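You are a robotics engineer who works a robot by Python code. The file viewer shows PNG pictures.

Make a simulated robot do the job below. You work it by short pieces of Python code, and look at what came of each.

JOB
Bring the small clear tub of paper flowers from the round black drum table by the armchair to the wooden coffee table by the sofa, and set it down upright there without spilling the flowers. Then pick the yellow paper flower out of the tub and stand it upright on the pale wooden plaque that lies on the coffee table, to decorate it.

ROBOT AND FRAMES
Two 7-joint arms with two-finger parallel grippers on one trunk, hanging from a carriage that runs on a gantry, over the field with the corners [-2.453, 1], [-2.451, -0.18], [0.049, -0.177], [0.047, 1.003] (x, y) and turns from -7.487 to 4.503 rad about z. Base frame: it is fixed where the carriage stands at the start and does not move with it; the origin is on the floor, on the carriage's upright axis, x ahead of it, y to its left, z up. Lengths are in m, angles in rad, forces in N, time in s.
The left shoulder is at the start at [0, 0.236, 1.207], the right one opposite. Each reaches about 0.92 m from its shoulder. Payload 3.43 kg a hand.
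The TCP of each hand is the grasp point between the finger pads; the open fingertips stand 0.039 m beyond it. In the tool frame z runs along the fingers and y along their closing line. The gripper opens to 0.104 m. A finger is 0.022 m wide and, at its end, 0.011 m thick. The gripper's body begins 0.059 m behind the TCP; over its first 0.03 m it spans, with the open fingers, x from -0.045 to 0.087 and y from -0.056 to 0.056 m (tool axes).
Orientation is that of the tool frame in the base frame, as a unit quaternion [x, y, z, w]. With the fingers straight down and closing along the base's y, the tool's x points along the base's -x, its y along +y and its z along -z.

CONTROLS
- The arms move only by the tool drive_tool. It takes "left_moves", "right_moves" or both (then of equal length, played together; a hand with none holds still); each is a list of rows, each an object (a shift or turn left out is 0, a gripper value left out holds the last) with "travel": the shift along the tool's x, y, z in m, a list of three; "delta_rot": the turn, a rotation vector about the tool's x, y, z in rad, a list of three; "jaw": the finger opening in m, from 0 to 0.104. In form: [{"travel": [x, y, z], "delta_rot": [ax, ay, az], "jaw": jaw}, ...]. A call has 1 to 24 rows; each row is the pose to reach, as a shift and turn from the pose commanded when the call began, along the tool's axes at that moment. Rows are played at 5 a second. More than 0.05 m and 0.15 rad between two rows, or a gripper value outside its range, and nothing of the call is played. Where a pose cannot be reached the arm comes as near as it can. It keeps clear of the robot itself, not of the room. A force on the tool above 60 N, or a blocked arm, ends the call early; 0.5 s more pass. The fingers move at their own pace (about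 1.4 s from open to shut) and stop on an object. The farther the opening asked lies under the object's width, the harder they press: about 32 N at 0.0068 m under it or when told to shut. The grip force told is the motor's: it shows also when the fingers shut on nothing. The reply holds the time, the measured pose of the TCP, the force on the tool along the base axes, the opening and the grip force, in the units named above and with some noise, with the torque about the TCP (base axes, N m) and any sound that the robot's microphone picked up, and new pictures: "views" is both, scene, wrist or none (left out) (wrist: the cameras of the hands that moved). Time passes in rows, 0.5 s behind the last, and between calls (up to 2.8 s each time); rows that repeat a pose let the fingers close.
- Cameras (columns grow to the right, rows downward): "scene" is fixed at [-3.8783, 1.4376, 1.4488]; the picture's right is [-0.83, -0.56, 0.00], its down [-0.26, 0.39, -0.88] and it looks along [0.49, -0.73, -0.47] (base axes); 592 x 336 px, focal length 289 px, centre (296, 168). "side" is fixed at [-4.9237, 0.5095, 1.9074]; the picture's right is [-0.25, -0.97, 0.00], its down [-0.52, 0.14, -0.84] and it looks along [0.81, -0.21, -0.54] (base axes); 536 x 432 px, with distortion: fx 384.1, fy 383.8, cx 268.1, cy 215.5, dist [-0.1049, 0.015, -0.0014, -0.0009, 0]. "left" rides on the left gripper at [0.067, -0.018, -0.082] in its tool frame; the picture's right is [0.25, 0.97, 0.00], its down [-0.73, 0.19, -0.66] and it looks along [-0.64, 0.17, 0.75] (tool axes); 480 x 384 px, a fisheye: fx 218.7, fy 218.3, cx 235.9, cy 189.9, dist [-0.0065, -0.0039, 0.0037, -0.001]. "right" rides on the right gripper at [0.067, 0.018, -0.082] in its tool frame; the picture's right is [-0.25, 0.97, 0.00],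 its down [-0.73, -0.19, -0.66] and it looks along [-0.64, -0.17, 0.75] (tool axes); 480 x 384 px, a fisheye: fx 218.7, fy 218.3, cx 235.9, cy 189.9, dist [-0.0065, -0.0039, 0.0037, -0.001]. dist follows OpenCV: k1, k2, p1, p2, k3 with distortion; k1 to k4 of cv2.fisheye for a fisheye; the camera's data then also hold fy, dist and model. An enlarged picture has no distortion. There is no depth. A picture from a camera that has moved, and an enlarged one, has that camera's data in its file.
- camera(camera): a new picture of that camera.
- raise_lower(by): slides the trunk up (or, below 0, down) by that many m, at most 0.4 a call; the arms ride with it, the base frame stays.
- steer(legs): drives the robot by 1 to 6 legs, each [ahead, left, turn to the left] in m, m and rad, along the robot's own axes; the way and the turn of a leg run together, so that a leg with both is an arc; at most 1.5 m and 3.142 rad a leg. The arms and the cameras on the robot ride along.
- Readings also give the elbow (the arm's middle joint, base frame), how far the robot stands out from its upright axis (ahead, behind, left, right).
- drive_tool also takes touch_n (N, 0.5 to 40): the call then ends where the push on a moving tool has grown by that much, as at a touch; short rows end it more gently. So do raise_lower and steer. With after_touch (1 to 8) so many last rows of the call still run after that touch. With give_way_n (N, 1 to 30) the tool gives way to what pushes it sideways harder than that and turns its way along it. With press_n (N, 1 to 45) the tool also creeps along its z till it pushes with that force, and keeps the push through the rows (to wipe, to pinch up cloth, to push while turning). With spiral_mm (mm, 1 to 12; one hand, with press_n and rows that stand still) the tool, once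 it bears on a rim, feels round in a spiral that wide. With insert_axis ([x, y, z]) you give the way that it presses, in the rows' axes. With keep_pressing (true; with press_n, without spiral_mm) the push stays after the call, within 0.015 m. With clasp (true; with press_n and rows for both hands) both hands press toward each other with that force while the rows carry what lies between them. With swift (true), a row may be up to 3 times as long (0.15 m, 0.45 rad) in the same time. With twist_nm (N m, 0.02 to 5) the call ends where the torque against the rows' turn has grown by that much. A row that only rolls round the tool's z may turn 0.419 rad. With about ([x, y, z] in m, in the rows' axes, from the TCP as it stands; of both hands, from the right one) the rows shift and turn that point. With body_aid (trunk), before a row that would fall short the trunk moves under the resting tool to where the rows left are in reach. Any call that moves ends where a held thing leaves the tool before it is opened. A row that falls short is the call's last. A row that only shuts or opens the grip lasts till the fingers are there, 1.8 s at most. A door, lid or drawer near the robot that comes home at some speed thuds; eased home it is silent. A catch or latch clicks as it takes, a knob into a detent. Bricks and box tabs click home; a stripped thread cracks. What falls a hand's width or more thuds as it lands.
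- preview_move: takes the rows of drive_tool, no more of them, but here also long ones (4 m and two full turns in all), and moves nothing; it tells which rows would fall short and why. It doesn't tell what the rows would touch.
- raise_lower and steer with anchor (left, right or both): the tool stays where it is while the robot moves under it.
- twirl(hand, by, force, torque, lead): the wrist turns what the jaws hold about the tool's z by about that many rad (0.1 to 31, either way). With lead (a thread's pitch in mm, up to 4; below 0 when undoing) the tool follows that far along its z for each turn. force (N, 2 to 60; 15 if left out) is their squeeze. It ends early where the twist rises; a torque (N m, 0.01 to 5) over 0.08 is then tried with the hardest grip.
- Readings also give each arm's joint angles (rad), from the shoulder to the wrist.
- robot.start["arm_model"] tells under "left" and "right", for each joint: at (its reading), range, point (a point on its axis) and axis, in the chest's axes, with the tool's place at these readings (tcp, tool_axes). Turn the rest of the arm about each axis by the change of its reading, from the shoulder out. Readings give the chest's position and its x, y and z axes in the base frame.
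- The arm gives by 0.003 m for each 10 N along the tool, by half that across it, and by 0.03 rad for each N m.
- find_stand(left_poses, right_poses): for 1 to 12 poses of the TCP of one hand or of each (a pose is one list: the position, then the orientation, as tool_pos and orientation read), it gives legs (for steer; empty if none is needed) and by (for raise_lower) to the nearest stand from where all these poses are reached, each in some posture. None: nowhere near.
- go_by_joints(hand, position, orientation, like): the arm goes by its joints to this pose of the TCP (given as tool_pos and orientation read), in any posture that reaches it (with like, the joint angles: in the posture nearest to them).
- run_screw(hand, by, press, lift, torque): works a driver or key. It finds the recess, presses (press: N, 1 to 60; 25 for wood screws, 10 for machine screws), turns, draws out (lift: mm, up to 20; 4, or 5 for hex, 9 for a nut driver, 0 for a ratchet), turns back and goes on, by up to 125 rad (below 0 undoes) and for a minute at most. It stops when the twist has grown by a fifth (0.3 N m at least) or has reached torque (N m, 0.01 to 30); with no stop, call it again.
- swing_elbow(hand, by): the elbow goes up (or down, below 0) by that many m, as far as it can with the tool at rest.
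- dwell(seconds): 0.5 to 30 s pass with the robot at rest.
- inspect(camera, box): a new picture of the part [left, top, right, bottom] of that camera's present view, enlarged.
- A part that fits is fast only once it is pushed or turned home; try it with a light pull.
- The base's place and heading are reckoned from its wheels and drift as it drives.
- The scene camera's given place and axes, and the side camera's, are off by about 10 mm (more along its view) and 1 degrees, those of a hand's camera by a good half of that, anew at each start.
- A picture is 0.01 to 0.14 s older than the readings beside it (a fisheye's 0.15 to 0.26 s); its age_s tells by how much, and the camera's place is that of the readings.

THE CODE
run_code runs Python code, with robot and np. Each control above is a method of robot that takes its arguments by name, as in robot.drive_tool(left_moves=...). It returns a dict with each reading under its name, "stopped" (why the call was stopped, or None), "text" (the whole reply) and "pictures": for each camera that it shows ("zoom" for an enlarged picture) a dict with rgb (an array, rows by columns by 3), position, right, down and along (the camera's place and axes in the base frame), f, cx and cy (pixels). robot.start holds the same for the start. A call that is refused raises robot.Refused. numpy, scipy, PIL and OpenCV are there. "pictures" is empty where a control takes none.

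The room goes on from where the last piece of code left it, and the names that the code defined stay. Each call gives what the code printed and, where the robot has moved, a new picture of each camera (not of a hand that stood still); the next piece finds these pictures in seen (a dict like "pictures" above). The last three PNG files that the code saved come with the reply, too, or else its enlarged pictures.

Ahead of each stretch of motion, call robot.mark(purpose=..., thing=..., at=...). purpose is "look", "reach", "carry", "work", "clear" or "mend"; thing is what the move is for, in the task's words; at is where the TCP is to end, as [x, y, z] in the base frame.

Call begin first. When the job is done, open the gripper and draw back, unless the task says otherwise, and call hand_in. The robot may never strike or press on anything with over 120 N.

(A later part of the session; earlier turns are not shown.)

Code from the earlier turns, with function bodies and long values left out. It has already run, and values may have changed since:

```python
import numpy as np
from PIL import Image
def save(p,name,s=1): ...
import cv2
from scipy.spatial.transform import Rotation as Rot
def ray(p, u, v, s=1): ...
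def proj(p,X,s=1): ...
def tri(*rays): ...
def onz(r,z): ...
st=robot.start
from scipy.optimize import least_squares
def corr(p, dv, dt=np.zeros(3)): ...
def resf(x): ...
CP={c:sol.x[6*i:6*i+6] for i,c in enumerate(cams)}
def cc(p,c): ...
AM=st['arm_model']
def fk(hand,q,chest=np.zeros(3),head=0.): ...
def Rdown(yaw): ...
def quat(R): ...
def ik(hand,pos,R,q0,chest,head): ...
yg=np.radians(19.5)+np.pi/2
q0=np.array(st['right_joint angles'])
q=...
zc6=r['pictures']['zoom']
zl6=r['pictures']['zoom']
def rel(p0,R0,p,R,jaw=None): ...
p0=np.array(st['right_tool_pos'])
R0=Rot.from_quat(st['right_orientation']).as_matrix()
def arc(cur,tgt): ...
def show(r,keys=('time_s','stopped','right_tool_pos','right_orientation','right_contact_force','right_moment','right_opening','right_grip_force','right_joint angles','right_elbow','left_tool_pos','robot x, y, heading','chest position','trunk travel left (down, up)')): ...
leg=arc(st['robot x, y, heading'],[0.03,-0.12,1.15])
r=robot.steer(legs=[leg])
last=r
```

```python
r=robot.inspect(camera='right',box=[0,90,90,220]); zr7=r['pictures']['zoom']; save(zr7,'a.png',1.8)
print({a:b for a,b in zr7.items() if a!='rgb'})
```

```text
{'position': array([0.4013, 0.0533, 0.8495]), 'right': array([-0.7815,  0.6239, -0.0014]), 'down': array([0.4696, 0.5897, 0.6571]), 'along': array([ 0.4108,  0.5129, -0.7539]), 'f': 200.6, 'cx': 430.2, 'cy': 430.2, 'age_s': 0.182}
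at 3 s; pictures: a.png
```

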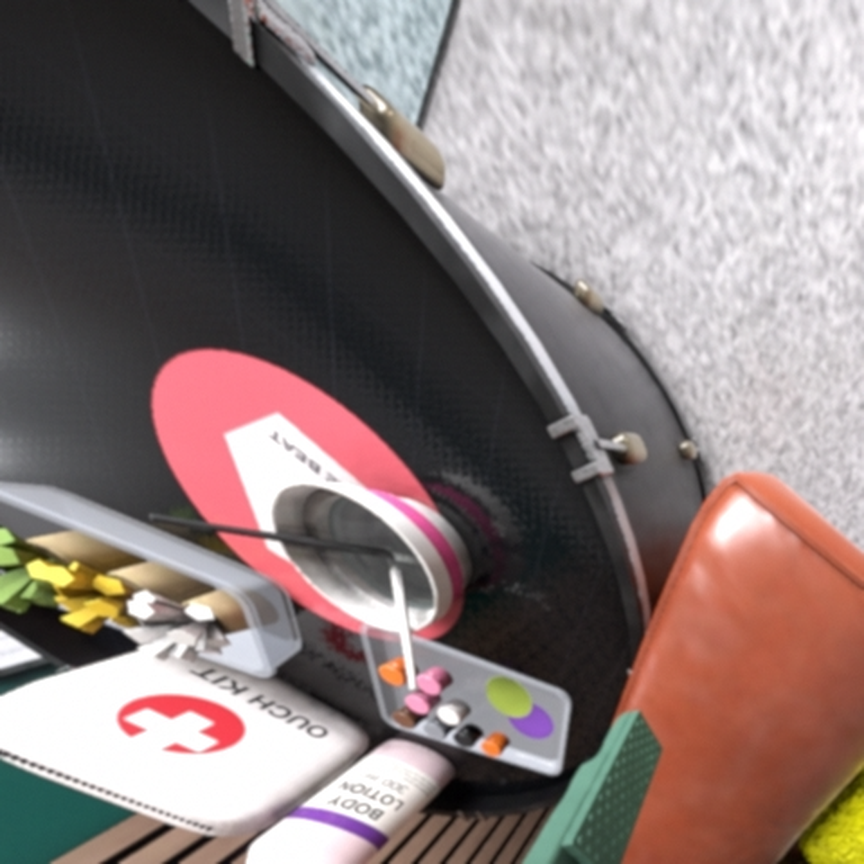

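```python
from scipy.spatial.transform import Slerp
def pose(r,h='right'): return np.array(r[h+'_tool_pos']),Rot.from_quat(r[h+'_orientation']).as_matrix()
def prof(n):
    # smooth trapezoid speed profile, n steps
    w=np.minimum(1,np.minimum(np.arange(1,n+1),np.arange(n,0,-1))/3.0)
    return np.cumsum(w)/w.sum()
def path(p0,R0,p1,R1,ctrl=None,jaw0=None,jaw1=None,step=0.045,astep=0.13,nmin=3):
    pts=[np.array(p0,float)]+[np.array(c,float) for c in (ctrl or [])]+[np.array(p1,float)]
    T=np.linspace(0,1,400); P=np.array(pts)[None].repeat(400,0)
    while P.shape[1]>1: P=P[:,:-1]*(1-T[:,None,None])+P[:,1:]*T[:,None,None]
    P=P[:,0]; L=np.r_[0,np.cumsum(np.linalg.norm(np.diff(P,axis=0),axis=1))]
    rv=Rot.from_matrix(R0.T@R1).as_rotvec(); A=np.linalg.norm(rv)
    for n in range(nmin,25):
        s=prof(n); ds=np.diff(np.r_[0,s]).max()
        if ds*L[-1]<=step and ds*A<=astep: break
    rows=[]
    for si in s:
        p=np.array([np.interp(si*L[-1],L,P[:,k]) for k in range(3)]) if L[-1]>1e-6 else P[-1]
        j=None if jaw1 is None else jaw1
        rows.append(rel(pts[0],R0,p,R0@Rot.from_rotvec(rv*si).as_matrix(),j))
    return rows
p0,R0=pose(last)
rows=path(p0,R0,[0.835,-0.205,0.90],Rdown(yg),ctrl=[[0.6,-0.08,0.88]])
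print(len(rows),robot.preview_move(right_moves=rows)['text'])
r=robot.drive_tool(right_moves=rows); show(r); last=r
r=robot.camera(camera='right'); w1=r['pictures']['right']
c=proj(w1,[0.843,-0.2,0.55]); print(c)
r=robot.inspect(camera='right',box=[int(c[0]-75),max(0,int(c[1]-60)),int(c[0]+75),int(c[1]+90)]); z1=r['pictures']['zoom']; save(z1,'a.png',2)
print({a:b for a,b in z1.items() if a!='rgb'})
```

```text
14 every row is in reach
time_s : 6.6
stopped : None
right_tool_pos : [0.8349, -0.2057, 0.8987]
right_orientation : [0.817, -0.577, 0.0, -0.001]
right_contact_force : [0.5, 0.8, -0.7]
right_moment : [0.0, 0.02, -0.01]
right_opening : 0.1042
right_grip_force : 0.2
right_joint angles : [1.131, 0.374, 0.806, 0.707, 2.222, 2.414, 0.33]
right_elbow : [0.4654, -0.2134, 1.0345]
left_tool_pos : [0.1177, 0.4192, 0.8543]
robot x, y, heading : [0.026, -0.122, 1.153]
chest position : [0.0278, -0.1211, 1.2088]
trunk travel left (down, up) : [-0.3, 0.34]
[]
[231.4437  70.9982]
{'position': array([ 0.8415, -0.2745,  0.9808]), 'right': array([-0.9962, -0.0864,  0.0013]), 'down': array([-0.0644,  0.7515,  0.6566]), 'along': array([-0.0577,  0.6541, -0.7543]), 'f': 465.4, 'cx': 256.5, 'cy': 544.0, 'age_s': 0.159}
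at 7 s; pictures: scene, right, side, a.png
```

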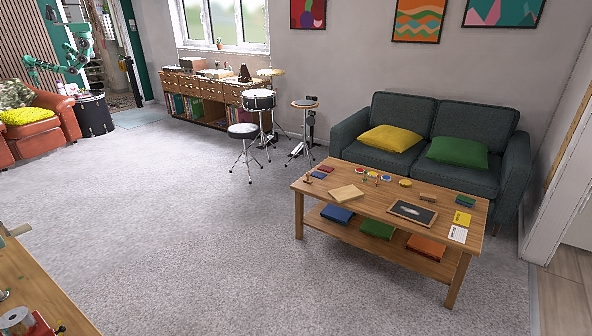

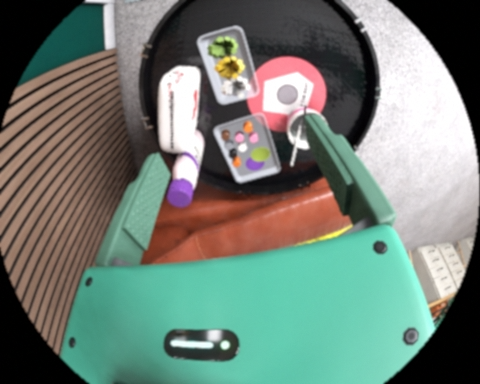

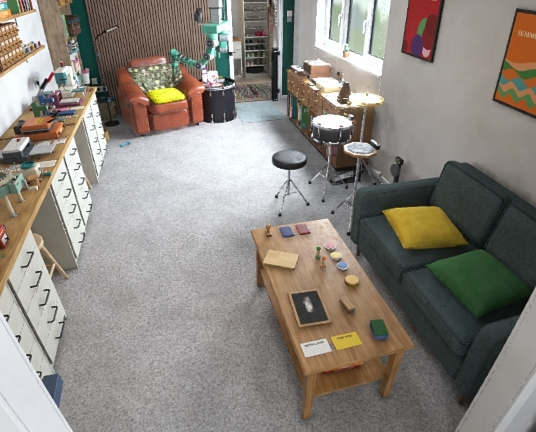

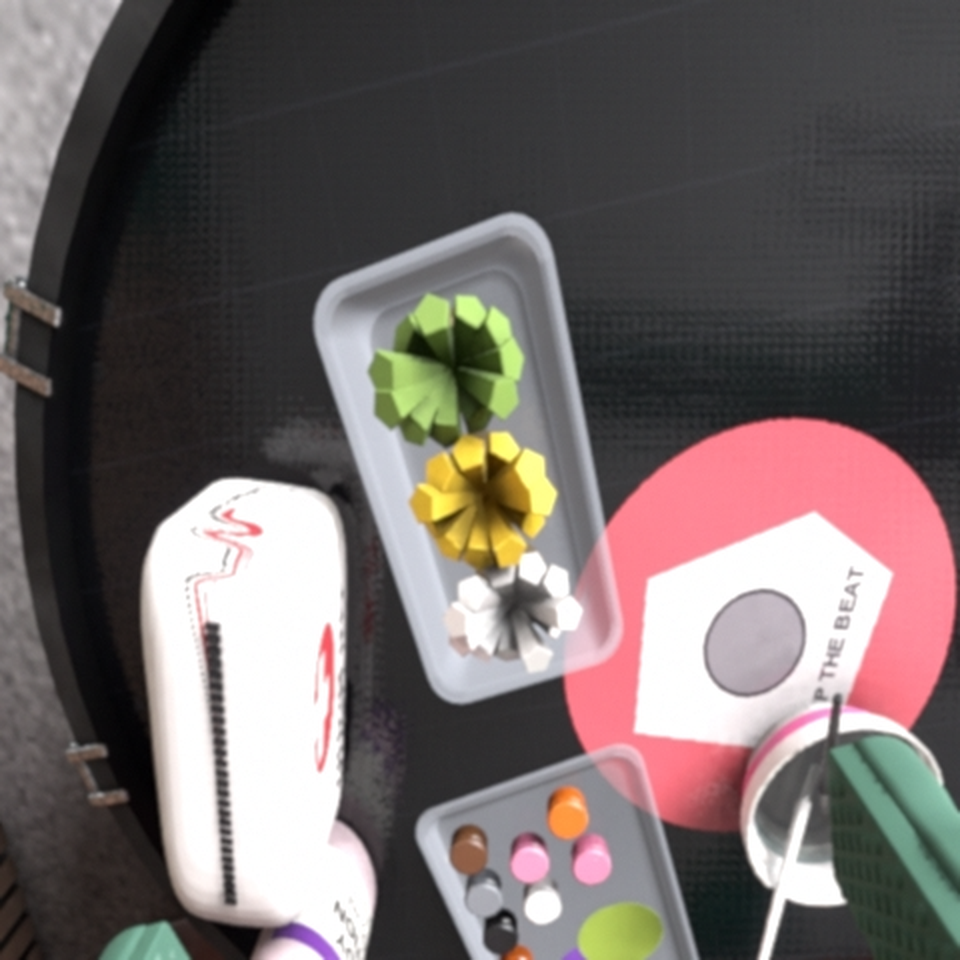

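```python
def projN(p,X):
    X=np.array(X,float)-p['position']
    x,y,z=X@p['right'],X@p['down'],X@p['along']
    fy=p.get('fy',p['f']); m=p.get('model')
    if m=='fisheye':
        r=np.hypot(x,y)+1e-12; th=np.arctan2(r,z); k=p['dist']
        td=th*(1+k[0]*th**2+k[1]*th**4+k[2]*th**6+k[3]*th**8)
        return p['cx']+p['f']*td*x/r,p['cy']+fy*td*y/r
    return p['cx']+p['f']*x/z,p['cy']+fy*y/z
def ortho(p,cx,cy,z,half=0.12,n=960,grid=0.02,name=None):
    # picture: right=+x, up=+y
    g=(np.arange(n)+0.5)/n*2*half-half
    Xg,Yg=np.meshgrid(cx+g,cy-g)
    u,v=projN(p,np.stack([Xg,Yg,np.full_like(Xg,z)],-1))
    im=cv2.remap(p['rgb'],u.astype(np.float32),v.astype(np.float32),cv2.INTER_CUBIC)
    if grid:
        for x in np.arange(np.ceil((cx-half)/grid)*grid,cx+half,grid):
            i=int(round((x-cx+half)/2/half*n-0.5)); cv2.putText(im,'%.2f'%x,(i-16,14),0,0.42,(0,255,255),1)
            for y in np.arange(np.ceil((cy-half)/grid)*grid,cy+half,grid):
                j=int(round((cy+half-y)/2/half*n-0.5)); cv2.drawMarker(im,(i,j),(0,255,255),cv2.MARKER_CROSS,7,1)
                cv2.putText(im,'%.2f'%y,(2,j+4),0,0.42,(0,255,255),1)
    if name: Image.fromarray(im).save(name)
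    return im
ortho(cc(z1,'right'),0.87,-0.19,0.548,name='a.png')
ra=robot.inspect(camera='right',box=[125,140,195,210])['pictures']['zoom']; save(ra,'b.png',1.5)
rb=robot.inspect(camera='right',box=[285,100,355,170])['pictures']['zoom']; save(rb,'c.png',1.5)
P,Rm=pose(last)
for sy,pic in ((-1,ra),(1,rb)):
    for x in (-0.011,0.011):
        for y in (0.052,0.063):
            X=P+Rm@np.array([x,sy*y,0.039]); print(sy,x,y,proj(pic,X,1.5),proj(cc(pic,'right'),X,1.5))
```

```text
-1 -0.011 0.052 [492.2652 390.5545] [459.0463 302.9434]
-1 -0.011 0.063 [367.7941 417.9261] [336.9857 330.7713]
-1 0.011 0.052 [356.7314 157.9108] [322.4578  67.3449]
-1 0.011 0.063 [221.5845 190.9926] [190.0099 100.8597]
1 -0.011 0.052 [283.842  489.9292] [226.2289 408.0725]
1 -0.011 0.063 [428.6912 458.0763] [367.1527 375.9441]
1 0.011 0.052 [283.6676 221.9131] [220.7972 137.9833]
1 0.011 0.063 [445.4431 182.3131] [377.9163  98.2257]
at 7 s; pictures: a.png, b.png, c.png
```

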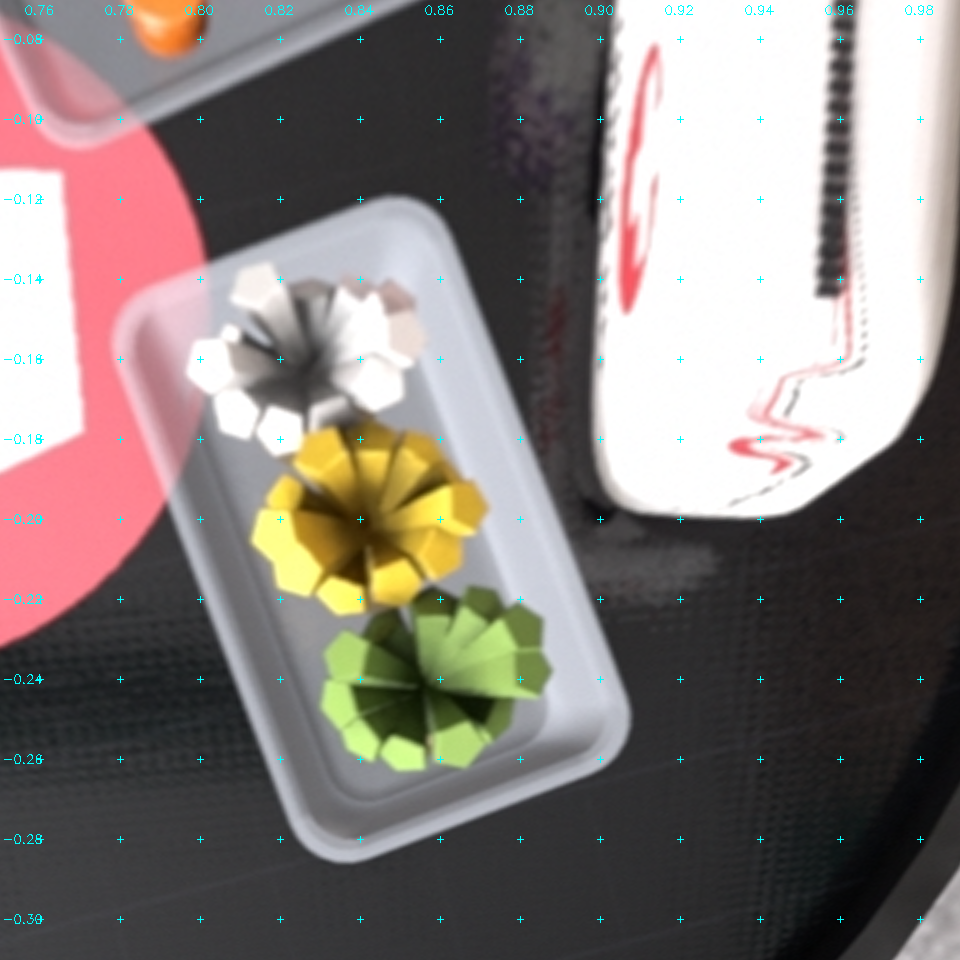

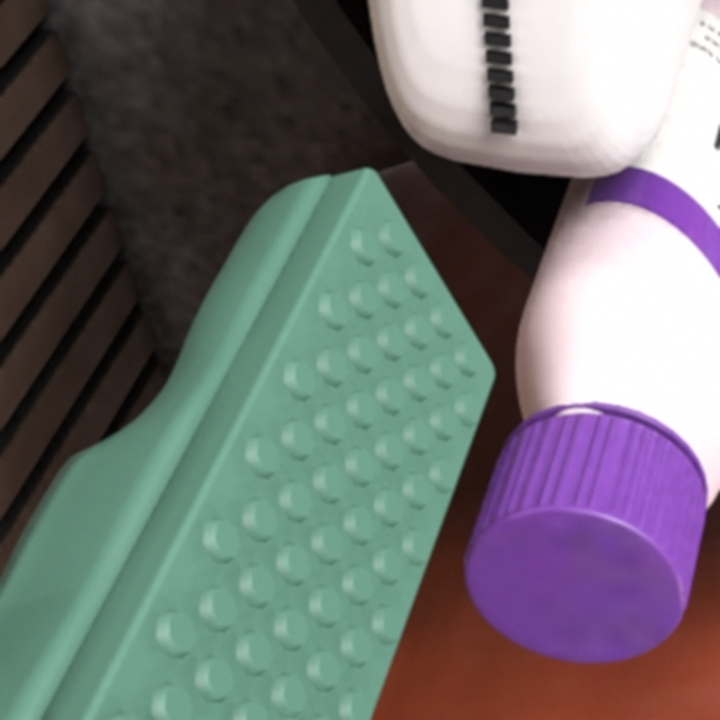

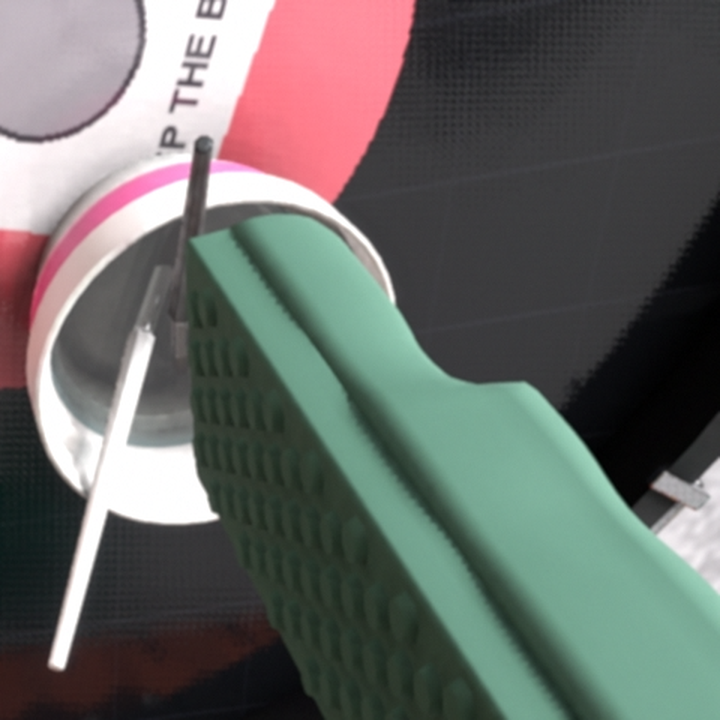

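```python
pose1=pose(last)
r=robot.raise_lower(by=-0.18); show(r); last=r
w2=robot.camera(camera='right')['pictures']['right']
c=proj(w2,[0.86,-0.2,0.55]); print(c)
z2=robot.inspect(camera='right',box=[110,0,310,200])['pictures']['zoom']; save(z2,'a.png',2)
print({a:b for a,b in z2.items() if a!='rgb'})
s1=robot.inspect(camera='side',box=[200,48,236,86])['pictures']['zoom']; save(s1,'b.png',1.8)
s2=robot.inspect(camera='scene',box=[65,55,110,105])['pictures']['zoom']; save(s2,'c.png',2.2)
```

```text
time_s : 9.4
stopped : None
right_tool_pos : [0.8369, -0.2058, 0.7177]
right_orientation : [0.817, -0.577, 0.0, -0.001]
right_contact_force : [0.7, -0.6, 0.2]
right_moment : [-0.02, 0.03, 0.0]
right_opening : 0.1042
right_grip_force : 0.1
right_joint angles : [1.131, 0.374, 0.82, 0.693, 2.222, 2.414, 0.33]
right_elbow : [0.4663, -0.2125, 0.8521]
left_tool_pos : [0.1177, 0.4191, 0.6744]
robot x, y, heading : [0.026, -0.122, 1.153]
chest position : [0.0287, -0.1219, 1.0277]
trunk travel left (down, up) : [-0.12, 0.52]
[]
[215.5655  96.0934]
{'position': array([ 0.8425, -0.2752,  0.8002]), 'right': array([-0.9963, -0.0853, -0.001 ]), 'down': array([-0.065 ,  0.751 ,  0.6571]), 'along': array([-0.0553,  0.6548, -0.7538]), 'f': 317.2, 'cx': 314.3, 'cy': 463.2, 'age_s': 0.167}
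at 9 s; pictures: scene, right, left, side, a.png, b.png, c.png
```

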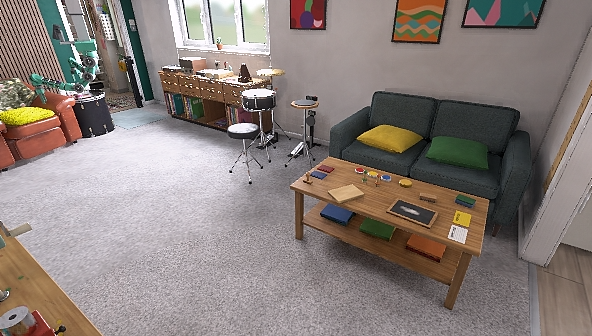

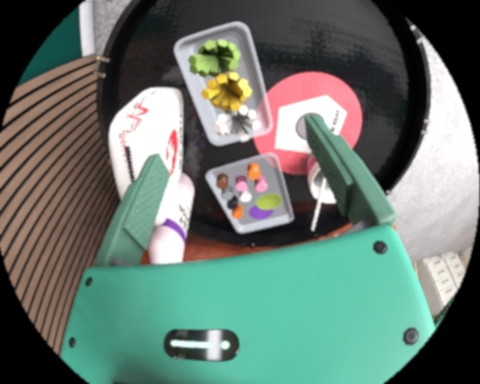

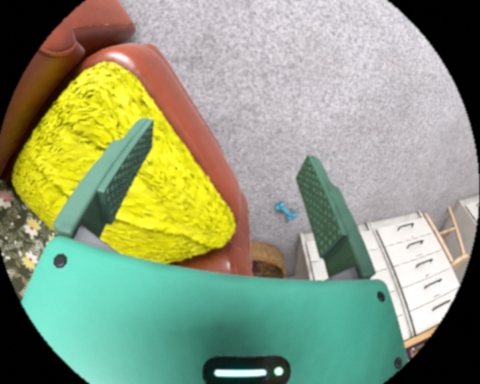

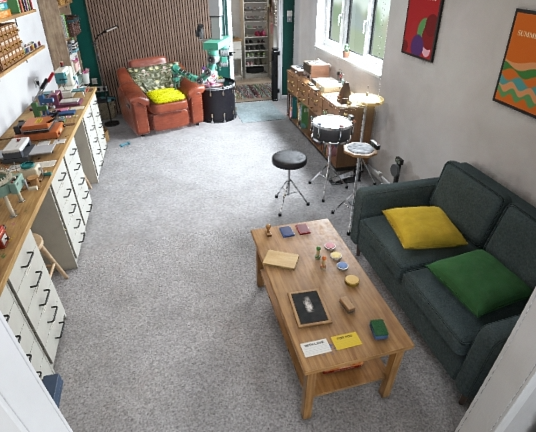

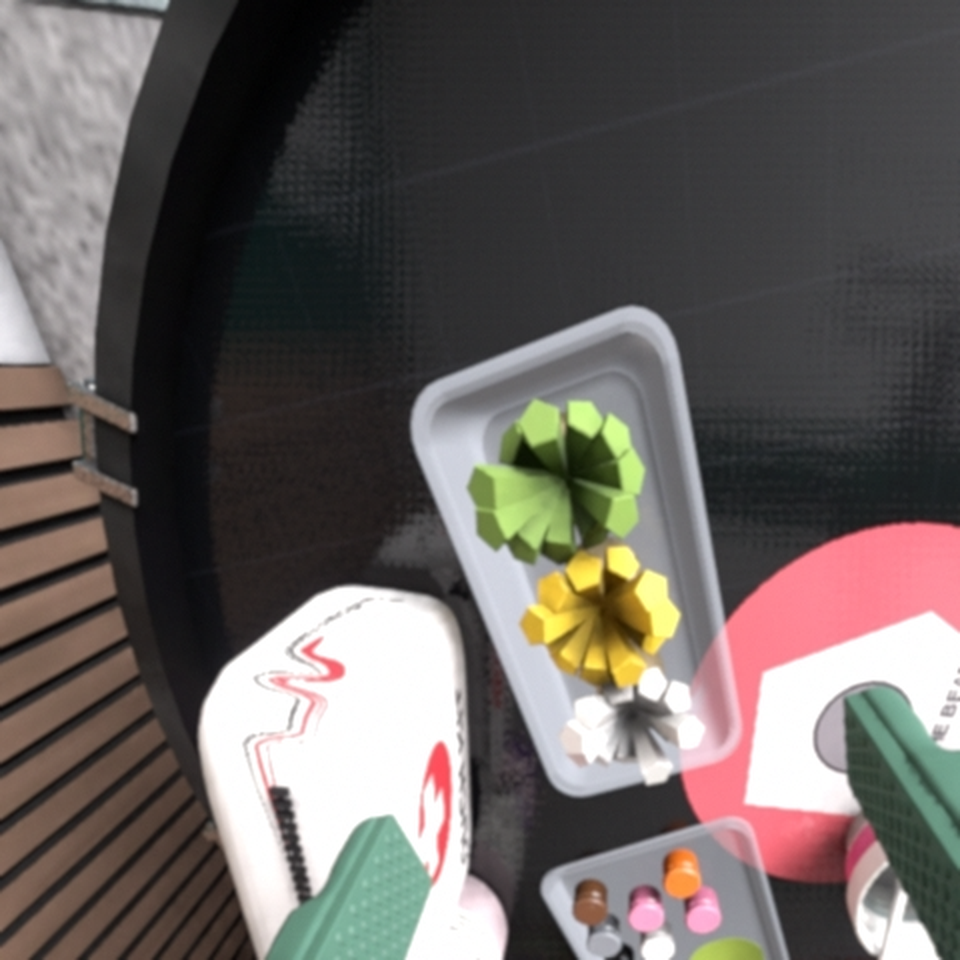

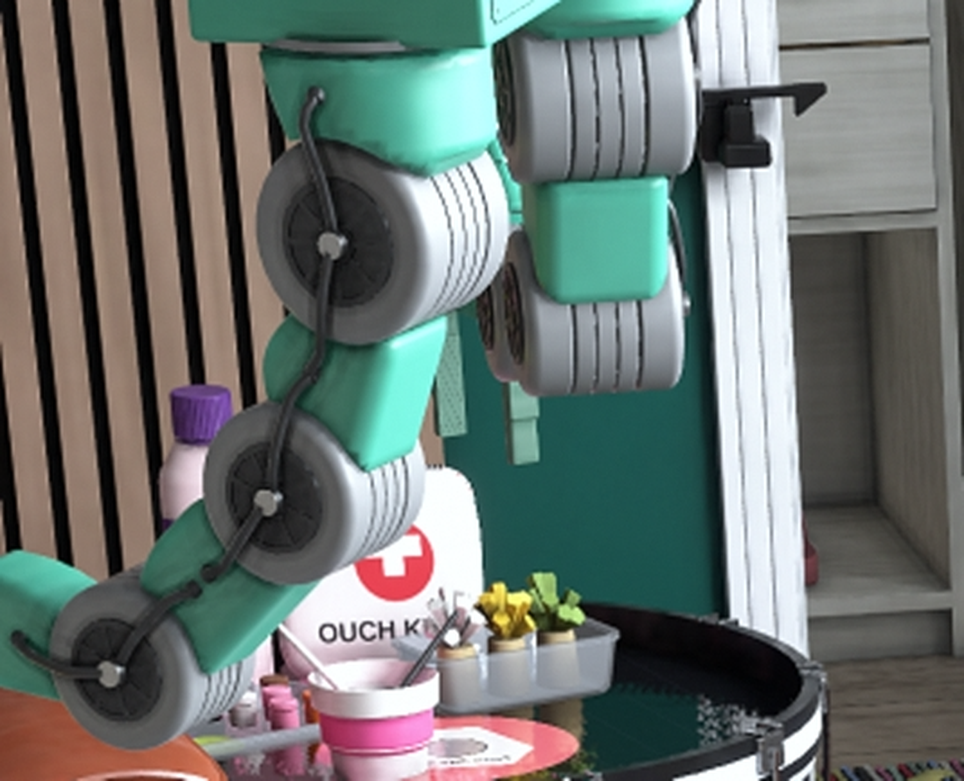

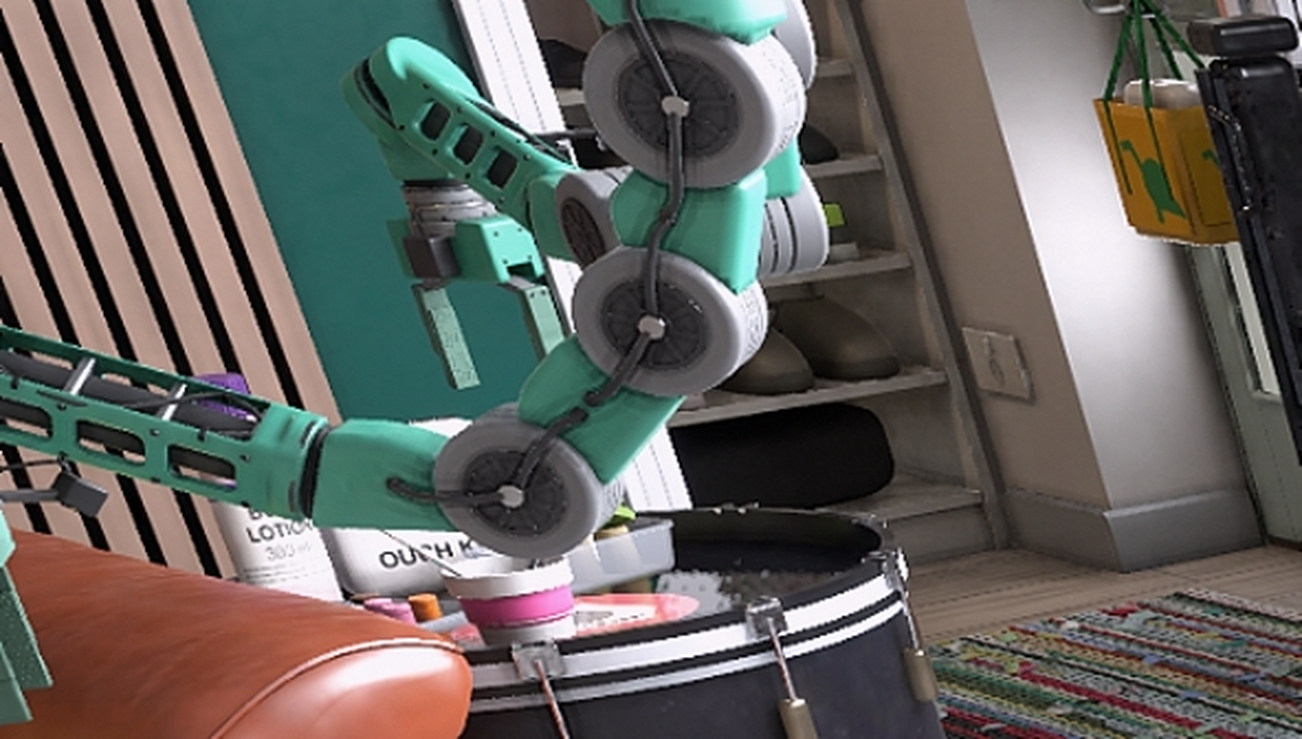

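```python
pose2=pose(last)
ob={
'hexA':[(z1,648,578,2),(z2,763,674,2)],
'hexB':[(z1,815,512,2),(z2,931,611,2),(zr7,224,435,1.8)],
'hexC':[(z1,893,573,2),(zr7,277,412,1.8)],
'hexD':[(z1,636,733,2),(z2,745,803,2)],
'brush':[(z1,837,697,2),(zr7,152,518,1.8),(rb,204,143,1.5)],
'wbrush':[(rb,57,667,1.5),(zr7,412,688,1.8)],
'orange':[(z1,568,820,2),(z2,682,879,2),(zr7,388,674,1.8)],
'brown':[(z1,468,856,2),(z2,590,909,2),(zr7,402,718,1.8)],
'disc':[(z1,620,934,2),(zr7,508,695,1.8)],
'clamp1':[(z1,58,316,2),(z2,134,423,2)],
'clamp2':[(z1,50,387,2),(z2,135,497,2)],
'y1':[(z1,425,500,2),(z2,536,629,2)],
'y2':[(z1,503,446,2),(z2,621,562,2)],
'g1':[(z1,470,309,2),(z2,584,417,2)],
'g2':[(z1,434,313,2),(z2,541,423,2)],
'w1':[(z1,538,656,2),(z2,655,769,2)],
'zip0':[(z1,211,623,2),(z2,282,788,2)],
}
nm=list(ob); X0=np.array([tri(*[ray(*o) for o in ob[n]])[0] for n in nm])
pics=[zr7,z1,z2,ra,rb]; pid={id(p):i for i,p in enumerate(pics)}
def resf(x):
    cp=x[:6]; hw=x[6]; pn=x[7:37].reshape(5,6); X=dict(zip(nm,x[37:].reshape(-1,3)))
    r=list(cp[:3]/0.007)+list(cp[3:]/np.array([0.004,0.004,0.007]))+[(hw-0.0105)/0.001]
    r+=list((pn[:,:3]/0.001).ravel())+list((pn[:,3:]/0.0006).ravel())
    Q=[corr(p,cp[:3]+pn[i,:3],cp[3:]+pn[i,3:]) for i,p in enumerate(pics)]
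    for n in nm:
        for p,u,v,s in ob[n]: r+=list((proj(Q[pid[id(p)]],X[n],s)-[u,v])/2)
    P,Rm=pose1
    for pic,sy,sx,u,v in ((3,-1,1,371,168),(3,-1,-1,495,373),(4,1,1,190,240),(4,1,-1,197,480)):
        r+=list((proj(Q[pic],P+Rm@np.array([sx*hw,sy*0.0521,0.039]),1.5)-[u,v])/10)
    z=np.array([X[g][2] for g in ('hexA','hexB','hexC','hexD')]); r+=list((z-z.mean())/0.0005)
    return np.array(r)
s2_=least_squares(resf,np.r_[np.zeros(6),0.0105,np.zeros(30),X0.ravel()],loss='soft_l1')
print(s2_.cost,s2_.x[:7]); print(s2_.fun[-12:])
for n,X in zip(nm,s2_.x[37:].reshape(-1,3)): print(n,X)
CP['right']=s2_.x[:6].copy()
ortho(cc(z1,'right'),0.87,-0.2,0.548,name='a.png');ortho(cc(z2,'right'),0.87,-0.2,0.548,name='b.png')
```

```text
9.951015496751507 [-0.0039 -0.0044  0.0099  0.0036  0.0017 -0.0114  0.0106]
[ 0.0782 -0.114   0.0105  0.1249 -0.1344  0.2778  0.2988 -0.011   0.0166
  0.0362  0.0113 -0.0641]
hexA [ 0.7651 -0.177   0.4998]
hexB [ 0.6945 -0.2099  0.4998]
hexC [ 0.6497 -0.1882  0.4998]
hexD [ 0.7593 -0.105   0.4998]
brush [ 0.6946 -0.1603  0.5984]
wbrush [ 0.6945 -0.0224  0.6053]
orange [ 0.7916 -0.066   0.5237]
brown [ 0.8433 -0.0399  0.5218]
disc [0.7484 0.0178 0.4994]
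clamp1 [ 1.0089 -0.2552  0.5287]
clamp2 [ 1.0164 -0.2332  0.5311]
y1 [ 0.8646 -0.2151  0.5869]
y2 [ 0.8372 -0.2299  0.5527]
g1 [ 0.8514 -0.27    0.5595]
g2 [ 0.8634 -0.2683  0.5719]
w1 [ 0.8178 -0.159   0.5704]
zip0 [ 0.9339 -0.1821  0.6428]
at 9 s; pictures: a.png, b.png
```

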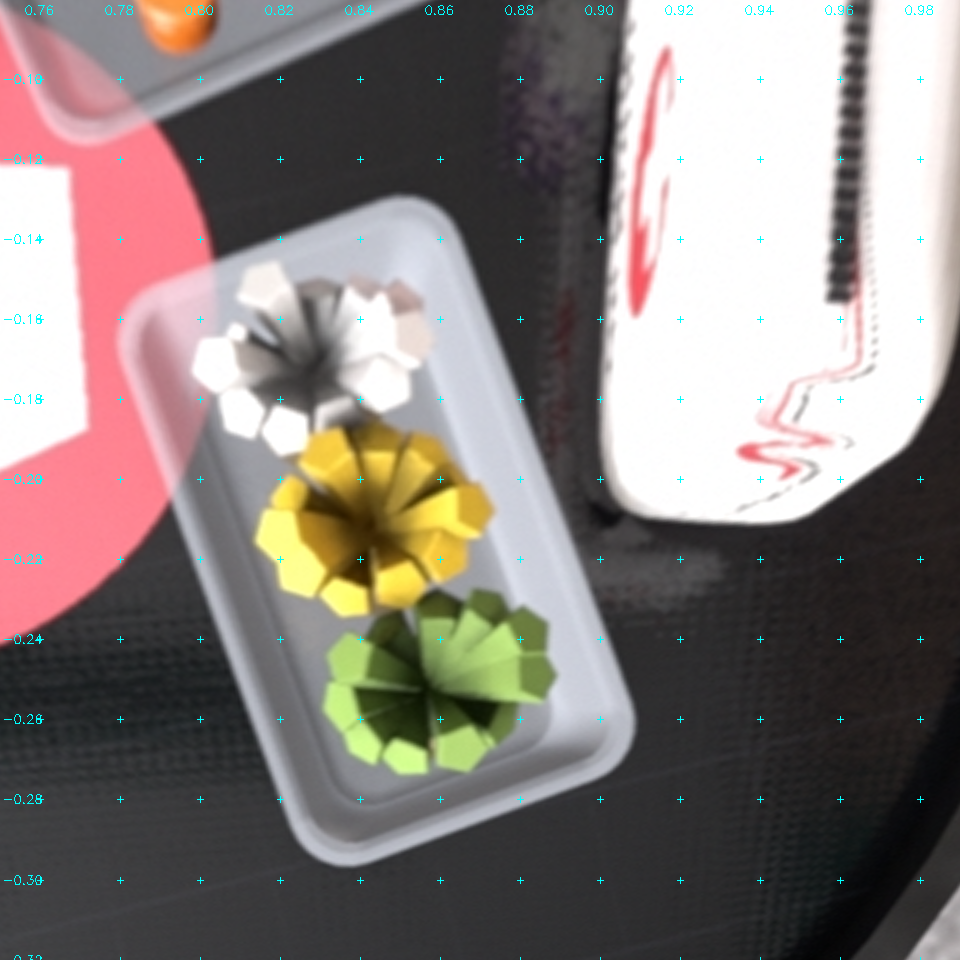

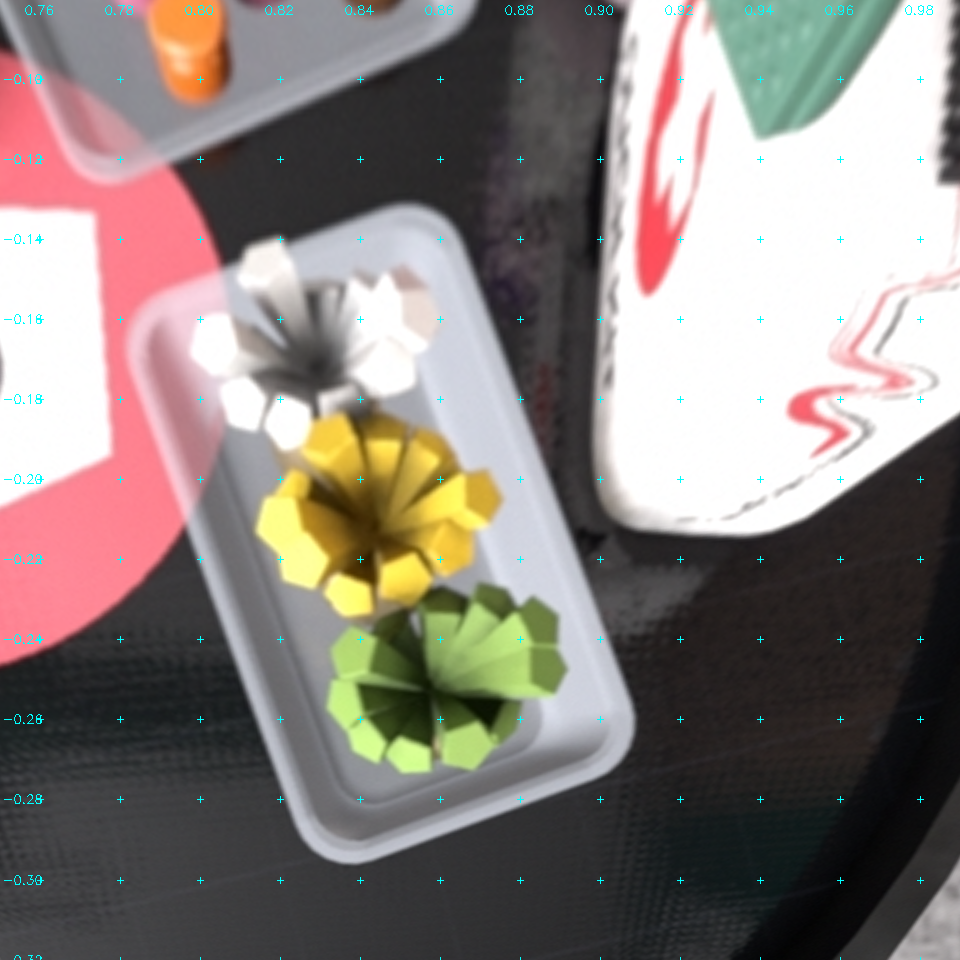

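```python
Sc=robot.camera(camera='scene')['pictures']['scene']; Sd=robot.camera(camera='side')['pictures']['side']
PL,RL=pose(last,'left')
def box_at(p,X,hw,hh):
    c=proj(p,X); return [int(c[0]-hw),int(c[1]-hh),int(c[0]+hw),int(c[1]+hh)]
def overlay(p,lines,name,s=1.8):
    im=np.array(Image.fromarray(p['rgb']).resize((int(p['rgb'].shape[1]*s),int(p['rgb'].shape[0]*s)),Image.LANCZOS))
    for L in lines:
        q=np.array([proj(p,X,s) for X in L]); cv2.polylines(im,[np.round(q*8).astype(np.int32)],False,(255,0,0),1,cv2.LINE_AA,3)
    Image.fromarray(im).save(name)
def gripper_lines(P,Rm,op=0.104):
    Ls=[]
    for sy in(-1,1):
        Ls.append([[x,sy*0.056,z] for x,z in((-0.045,-0.059),(0.087,-0.059),(0.087,-0.089),(-0.045,-0.089),(-0.045,-0.059))])
        Ls.append([[x,sy*op/2,z] for x,z in((-0.011,-0.059),(-0.011,0.039),(0.011,0.039),(0.011,-0.059))])
    return [[P+Rm@np.array(x) for x in L] for L in Ls]
a=robot.inspect(camera='side',box=box_at(cc(Sd,'side'),PL+[0,0,0.07],14,12))['pictures']['zoom']
overlay(cc(a,'side'),gripper_lines(PL,RL),'a.png')
b=robot.inspect(camera='scene',box=box_at(cc(Sc,'scene'),PL+[0,0,0.07],16,13))['pictures']['zoom']
overlay(cc(b,'scene'),gripper_lines(PL,RL),'b.png')
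ortho(cc(zr7,'right'),0.87,-0.2,0.545,name='c.png')
```

```text
at 9 s; pictures: a.png, b.png, c.png
```

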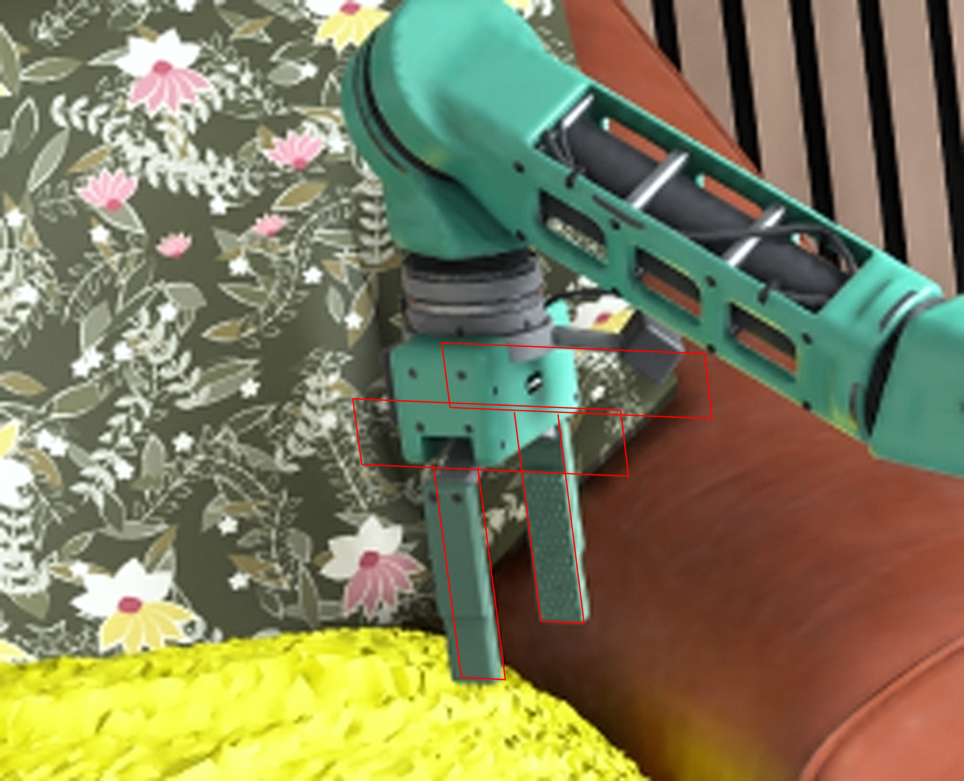

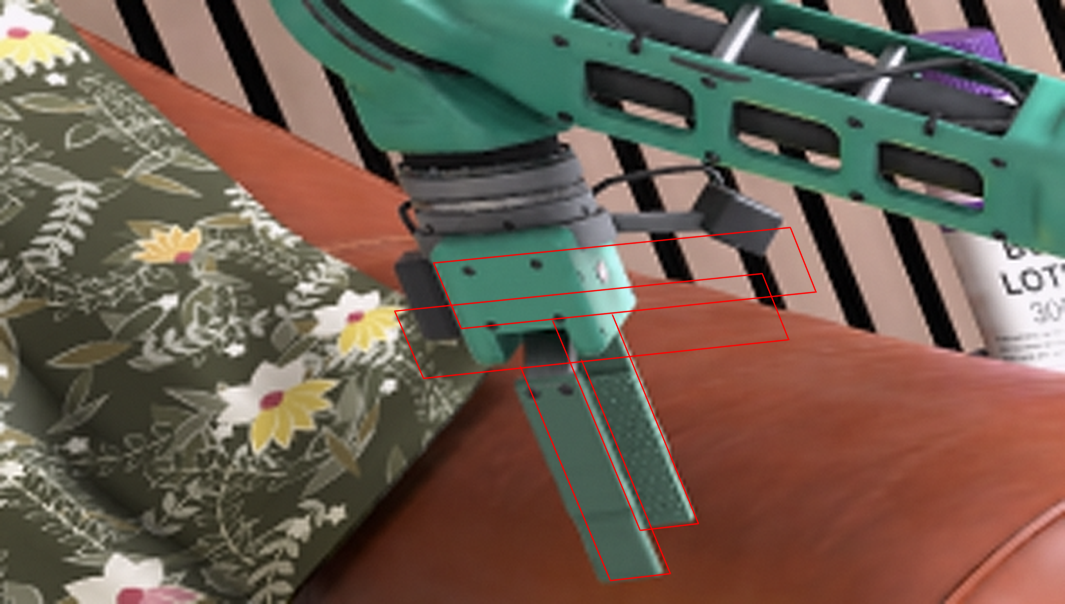

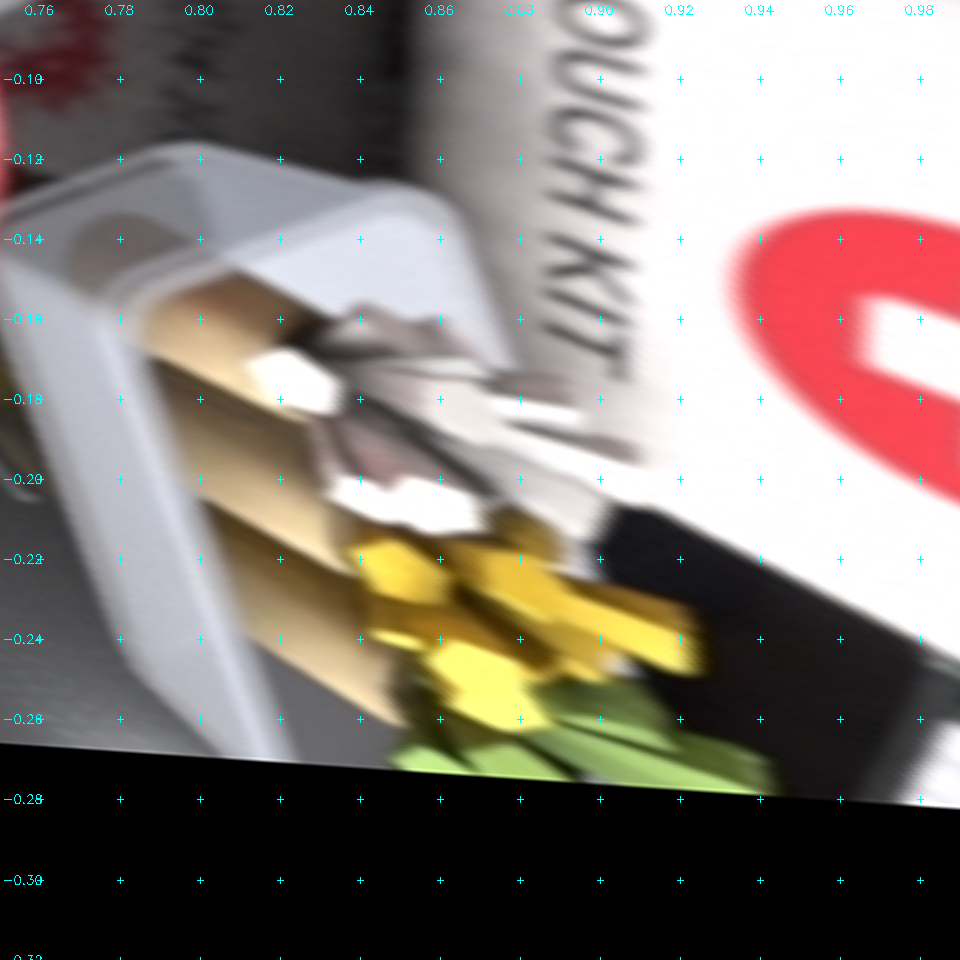

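```python
ang=np.radians(20.3); U=np.array([np.cos(ang),np.sin(ang),0]); V=np.array([-np.sin(ang),np.cos(ang),0]); Z=np.array([0,0,1.])
TC=np.array([0.845,-0.2132,0])
lean=np.radians(8)
Rg=Rot.from_rotvec(U*lean).as_matrix()@Rdown(ang+np.pi/2)
print(Rg, 'tool z along V:',Rg[:,2]@V)
contact=TC-0.041*V+Z*0.543
Pg=contact-Rg[:,2]*0.018
print('grasp TCP',Pg)
Ppre=Pg-Rg[:,2]*0.05
p0,R0=pose(last)
rows=path(p0,R0,Ppre,Rg,ctrl=[Ppre+[0,0,0.10],Ppre+[0,0,0.07]],step=0.025)
print(len(rows),robot.preview_move(right_moves=rows)['text'])
assert Rg[:,2]@V>0
robot.mark(purpose='reach',thing='small clear tub of paper flowers',at=[float(x) for x in Pg])
r=robot.drive_tool(right_moves=rows); show(r); last=r
z3=robot.inspect(camera='right',box=[110,50,370,290])['pictures']['zoom']; save(z3,'a.png',2)
ortho(cc(z3,'right'),0.87,-0.23,0.545,name='b.png')
```

```text
[[ 0.3436 -0.9379 -0.0483]
 [-0.9288 -0.3469  0.1305]
 [-0.1392  0.     -0.9903]] tool z along V: 0.13917310096006547
grasp TCP [ 0.8601 -0.254   0.5608]
8 every row is in reach
time_s : 11.5
stopped : None
right_tool_pos : [0.8611, -0.2619, 0.611]
right_orientation : [0.817, -0.572, -0.058, -0.04]
right_contact_force : [-0.4, 0.0, 0.0]
right_moment : [-0.02, 0.01, -0.04]
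right_opening : 0.1042
right_grip_force : 0.2
right_joint angles : [1.264, 0.639, 0.412, 0.548, 2.58, 2.047, 0.428]
right_elbow : [0.4968, -0.2464, 0.849]
left_tool_pos : [0.1175, 0.4189, 0.6739]
robot x, y, heading : [0.026, -0.122, 1.153]
chest position : [0.0287, -0.1221, 1.0277]
trunk travel left (down, up) : [-0.12, 0.52]
[]
at 12 s; pictures: scene, right, side, a.png, b.png
```

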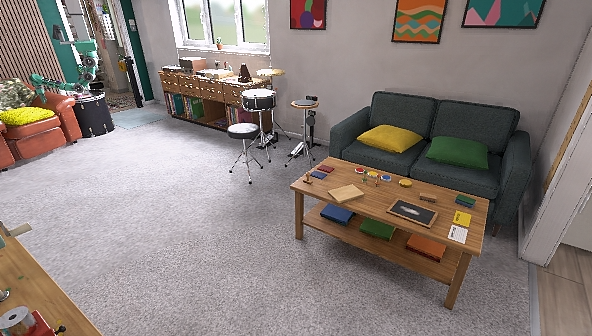

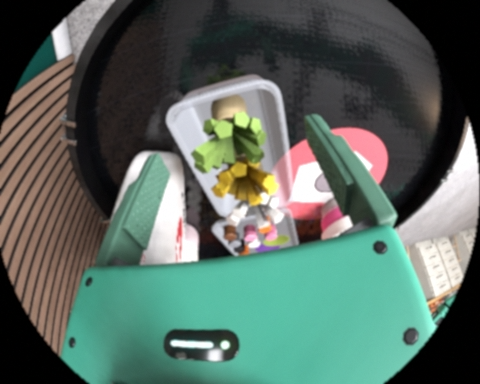

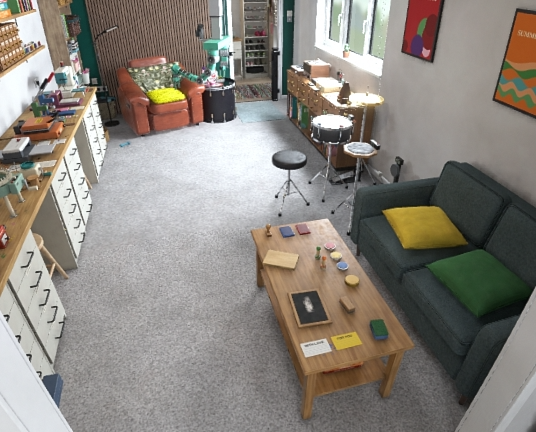

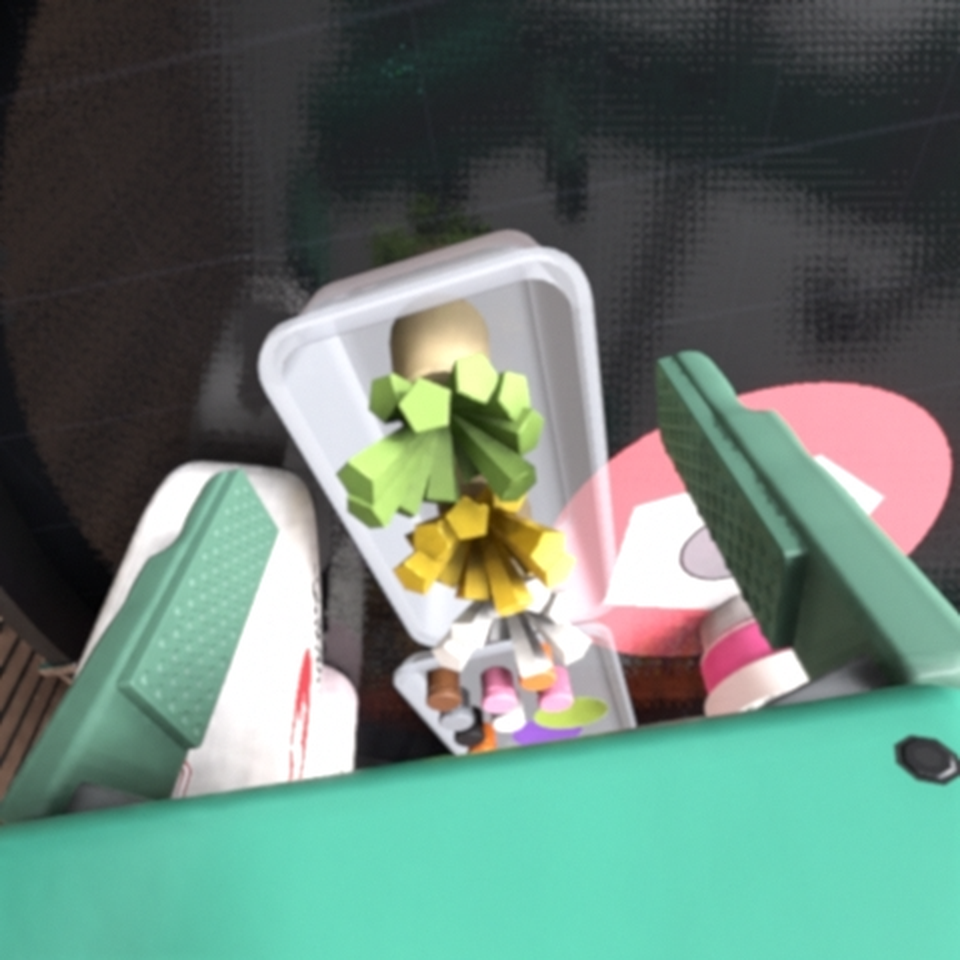

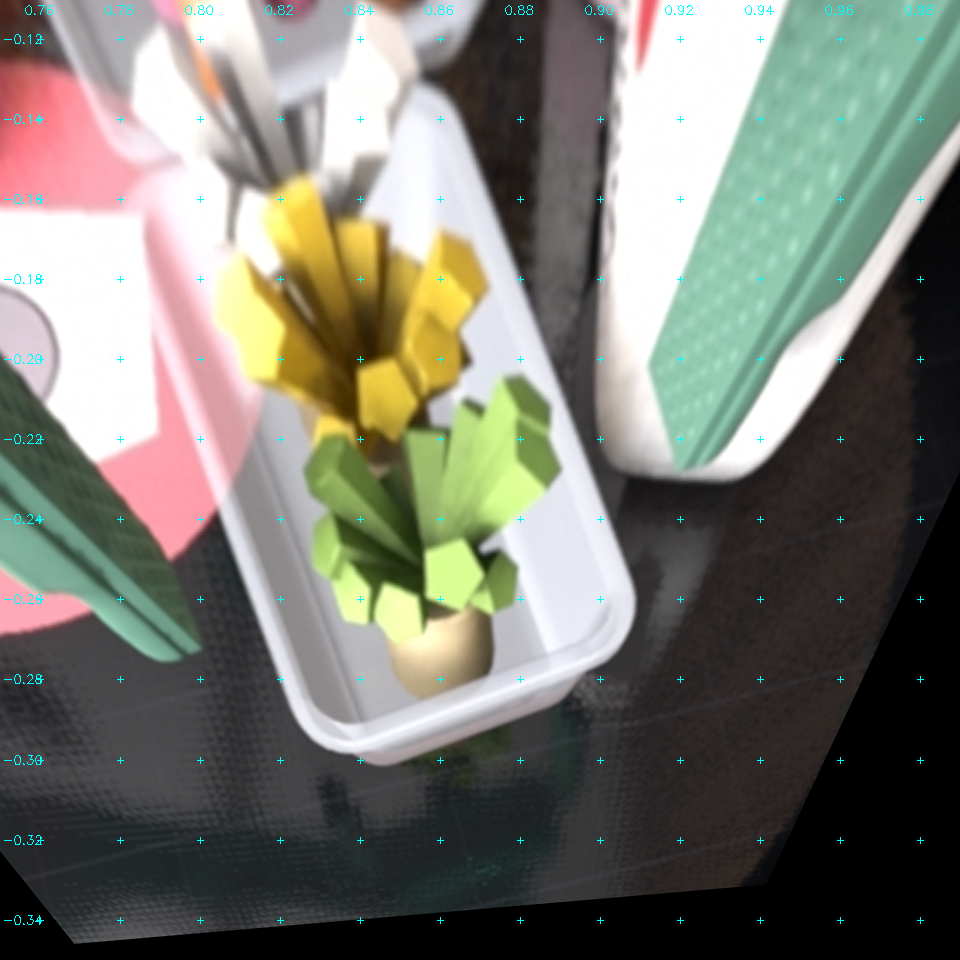

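```python
p0,R0=pose(last)
rows=path(p0,R0,Pg,Rg,step=0.02)
rows.append(dict(rows[-1],jaw=0.085))
r=robot.drive_tool(right_moves=rows,touch_n=6); show(r); last=r
z4=robot.inspect(camera='right',box=[110,50,370,290])['pictures']['zoom']; save(z4,'a.png',2)
s3=robot.inspect(camera='side',box=[211,68,229,84])['pictures']['zoom']; save(s3,'b.png',1.8)
```

```text
time_s : 14.8
stopped : None
right_tool_pos : [0.8612, -0.2543, 0.5601]
right_orientation : [0.82, -0.567, -0.06, -0.038]
right_contact_force : [0.0, -0.2, 0.1]
right_moment : [0.05, -0.01, 0.02]
right_opening : 0.0848
right_grip_force : 0.1
right_joint angles : [1.251, 0.712, 0.265, 0.496, 2.672, 1.869, 0.508]
right_elbow : [0.5052, -0.2439, 0.8477]
left_tool_pos : [0.1174, 0.419, 0.6739]
robot x, y, heading : [0.026, -0.122, 1.153]
chest position : [0.0286, -0.122, 1.0277]
trunk travel left (down, up) : [-0.12, 0.52]
[]
at 15 s; pictures: scene, right, side, a.png, b.png
```

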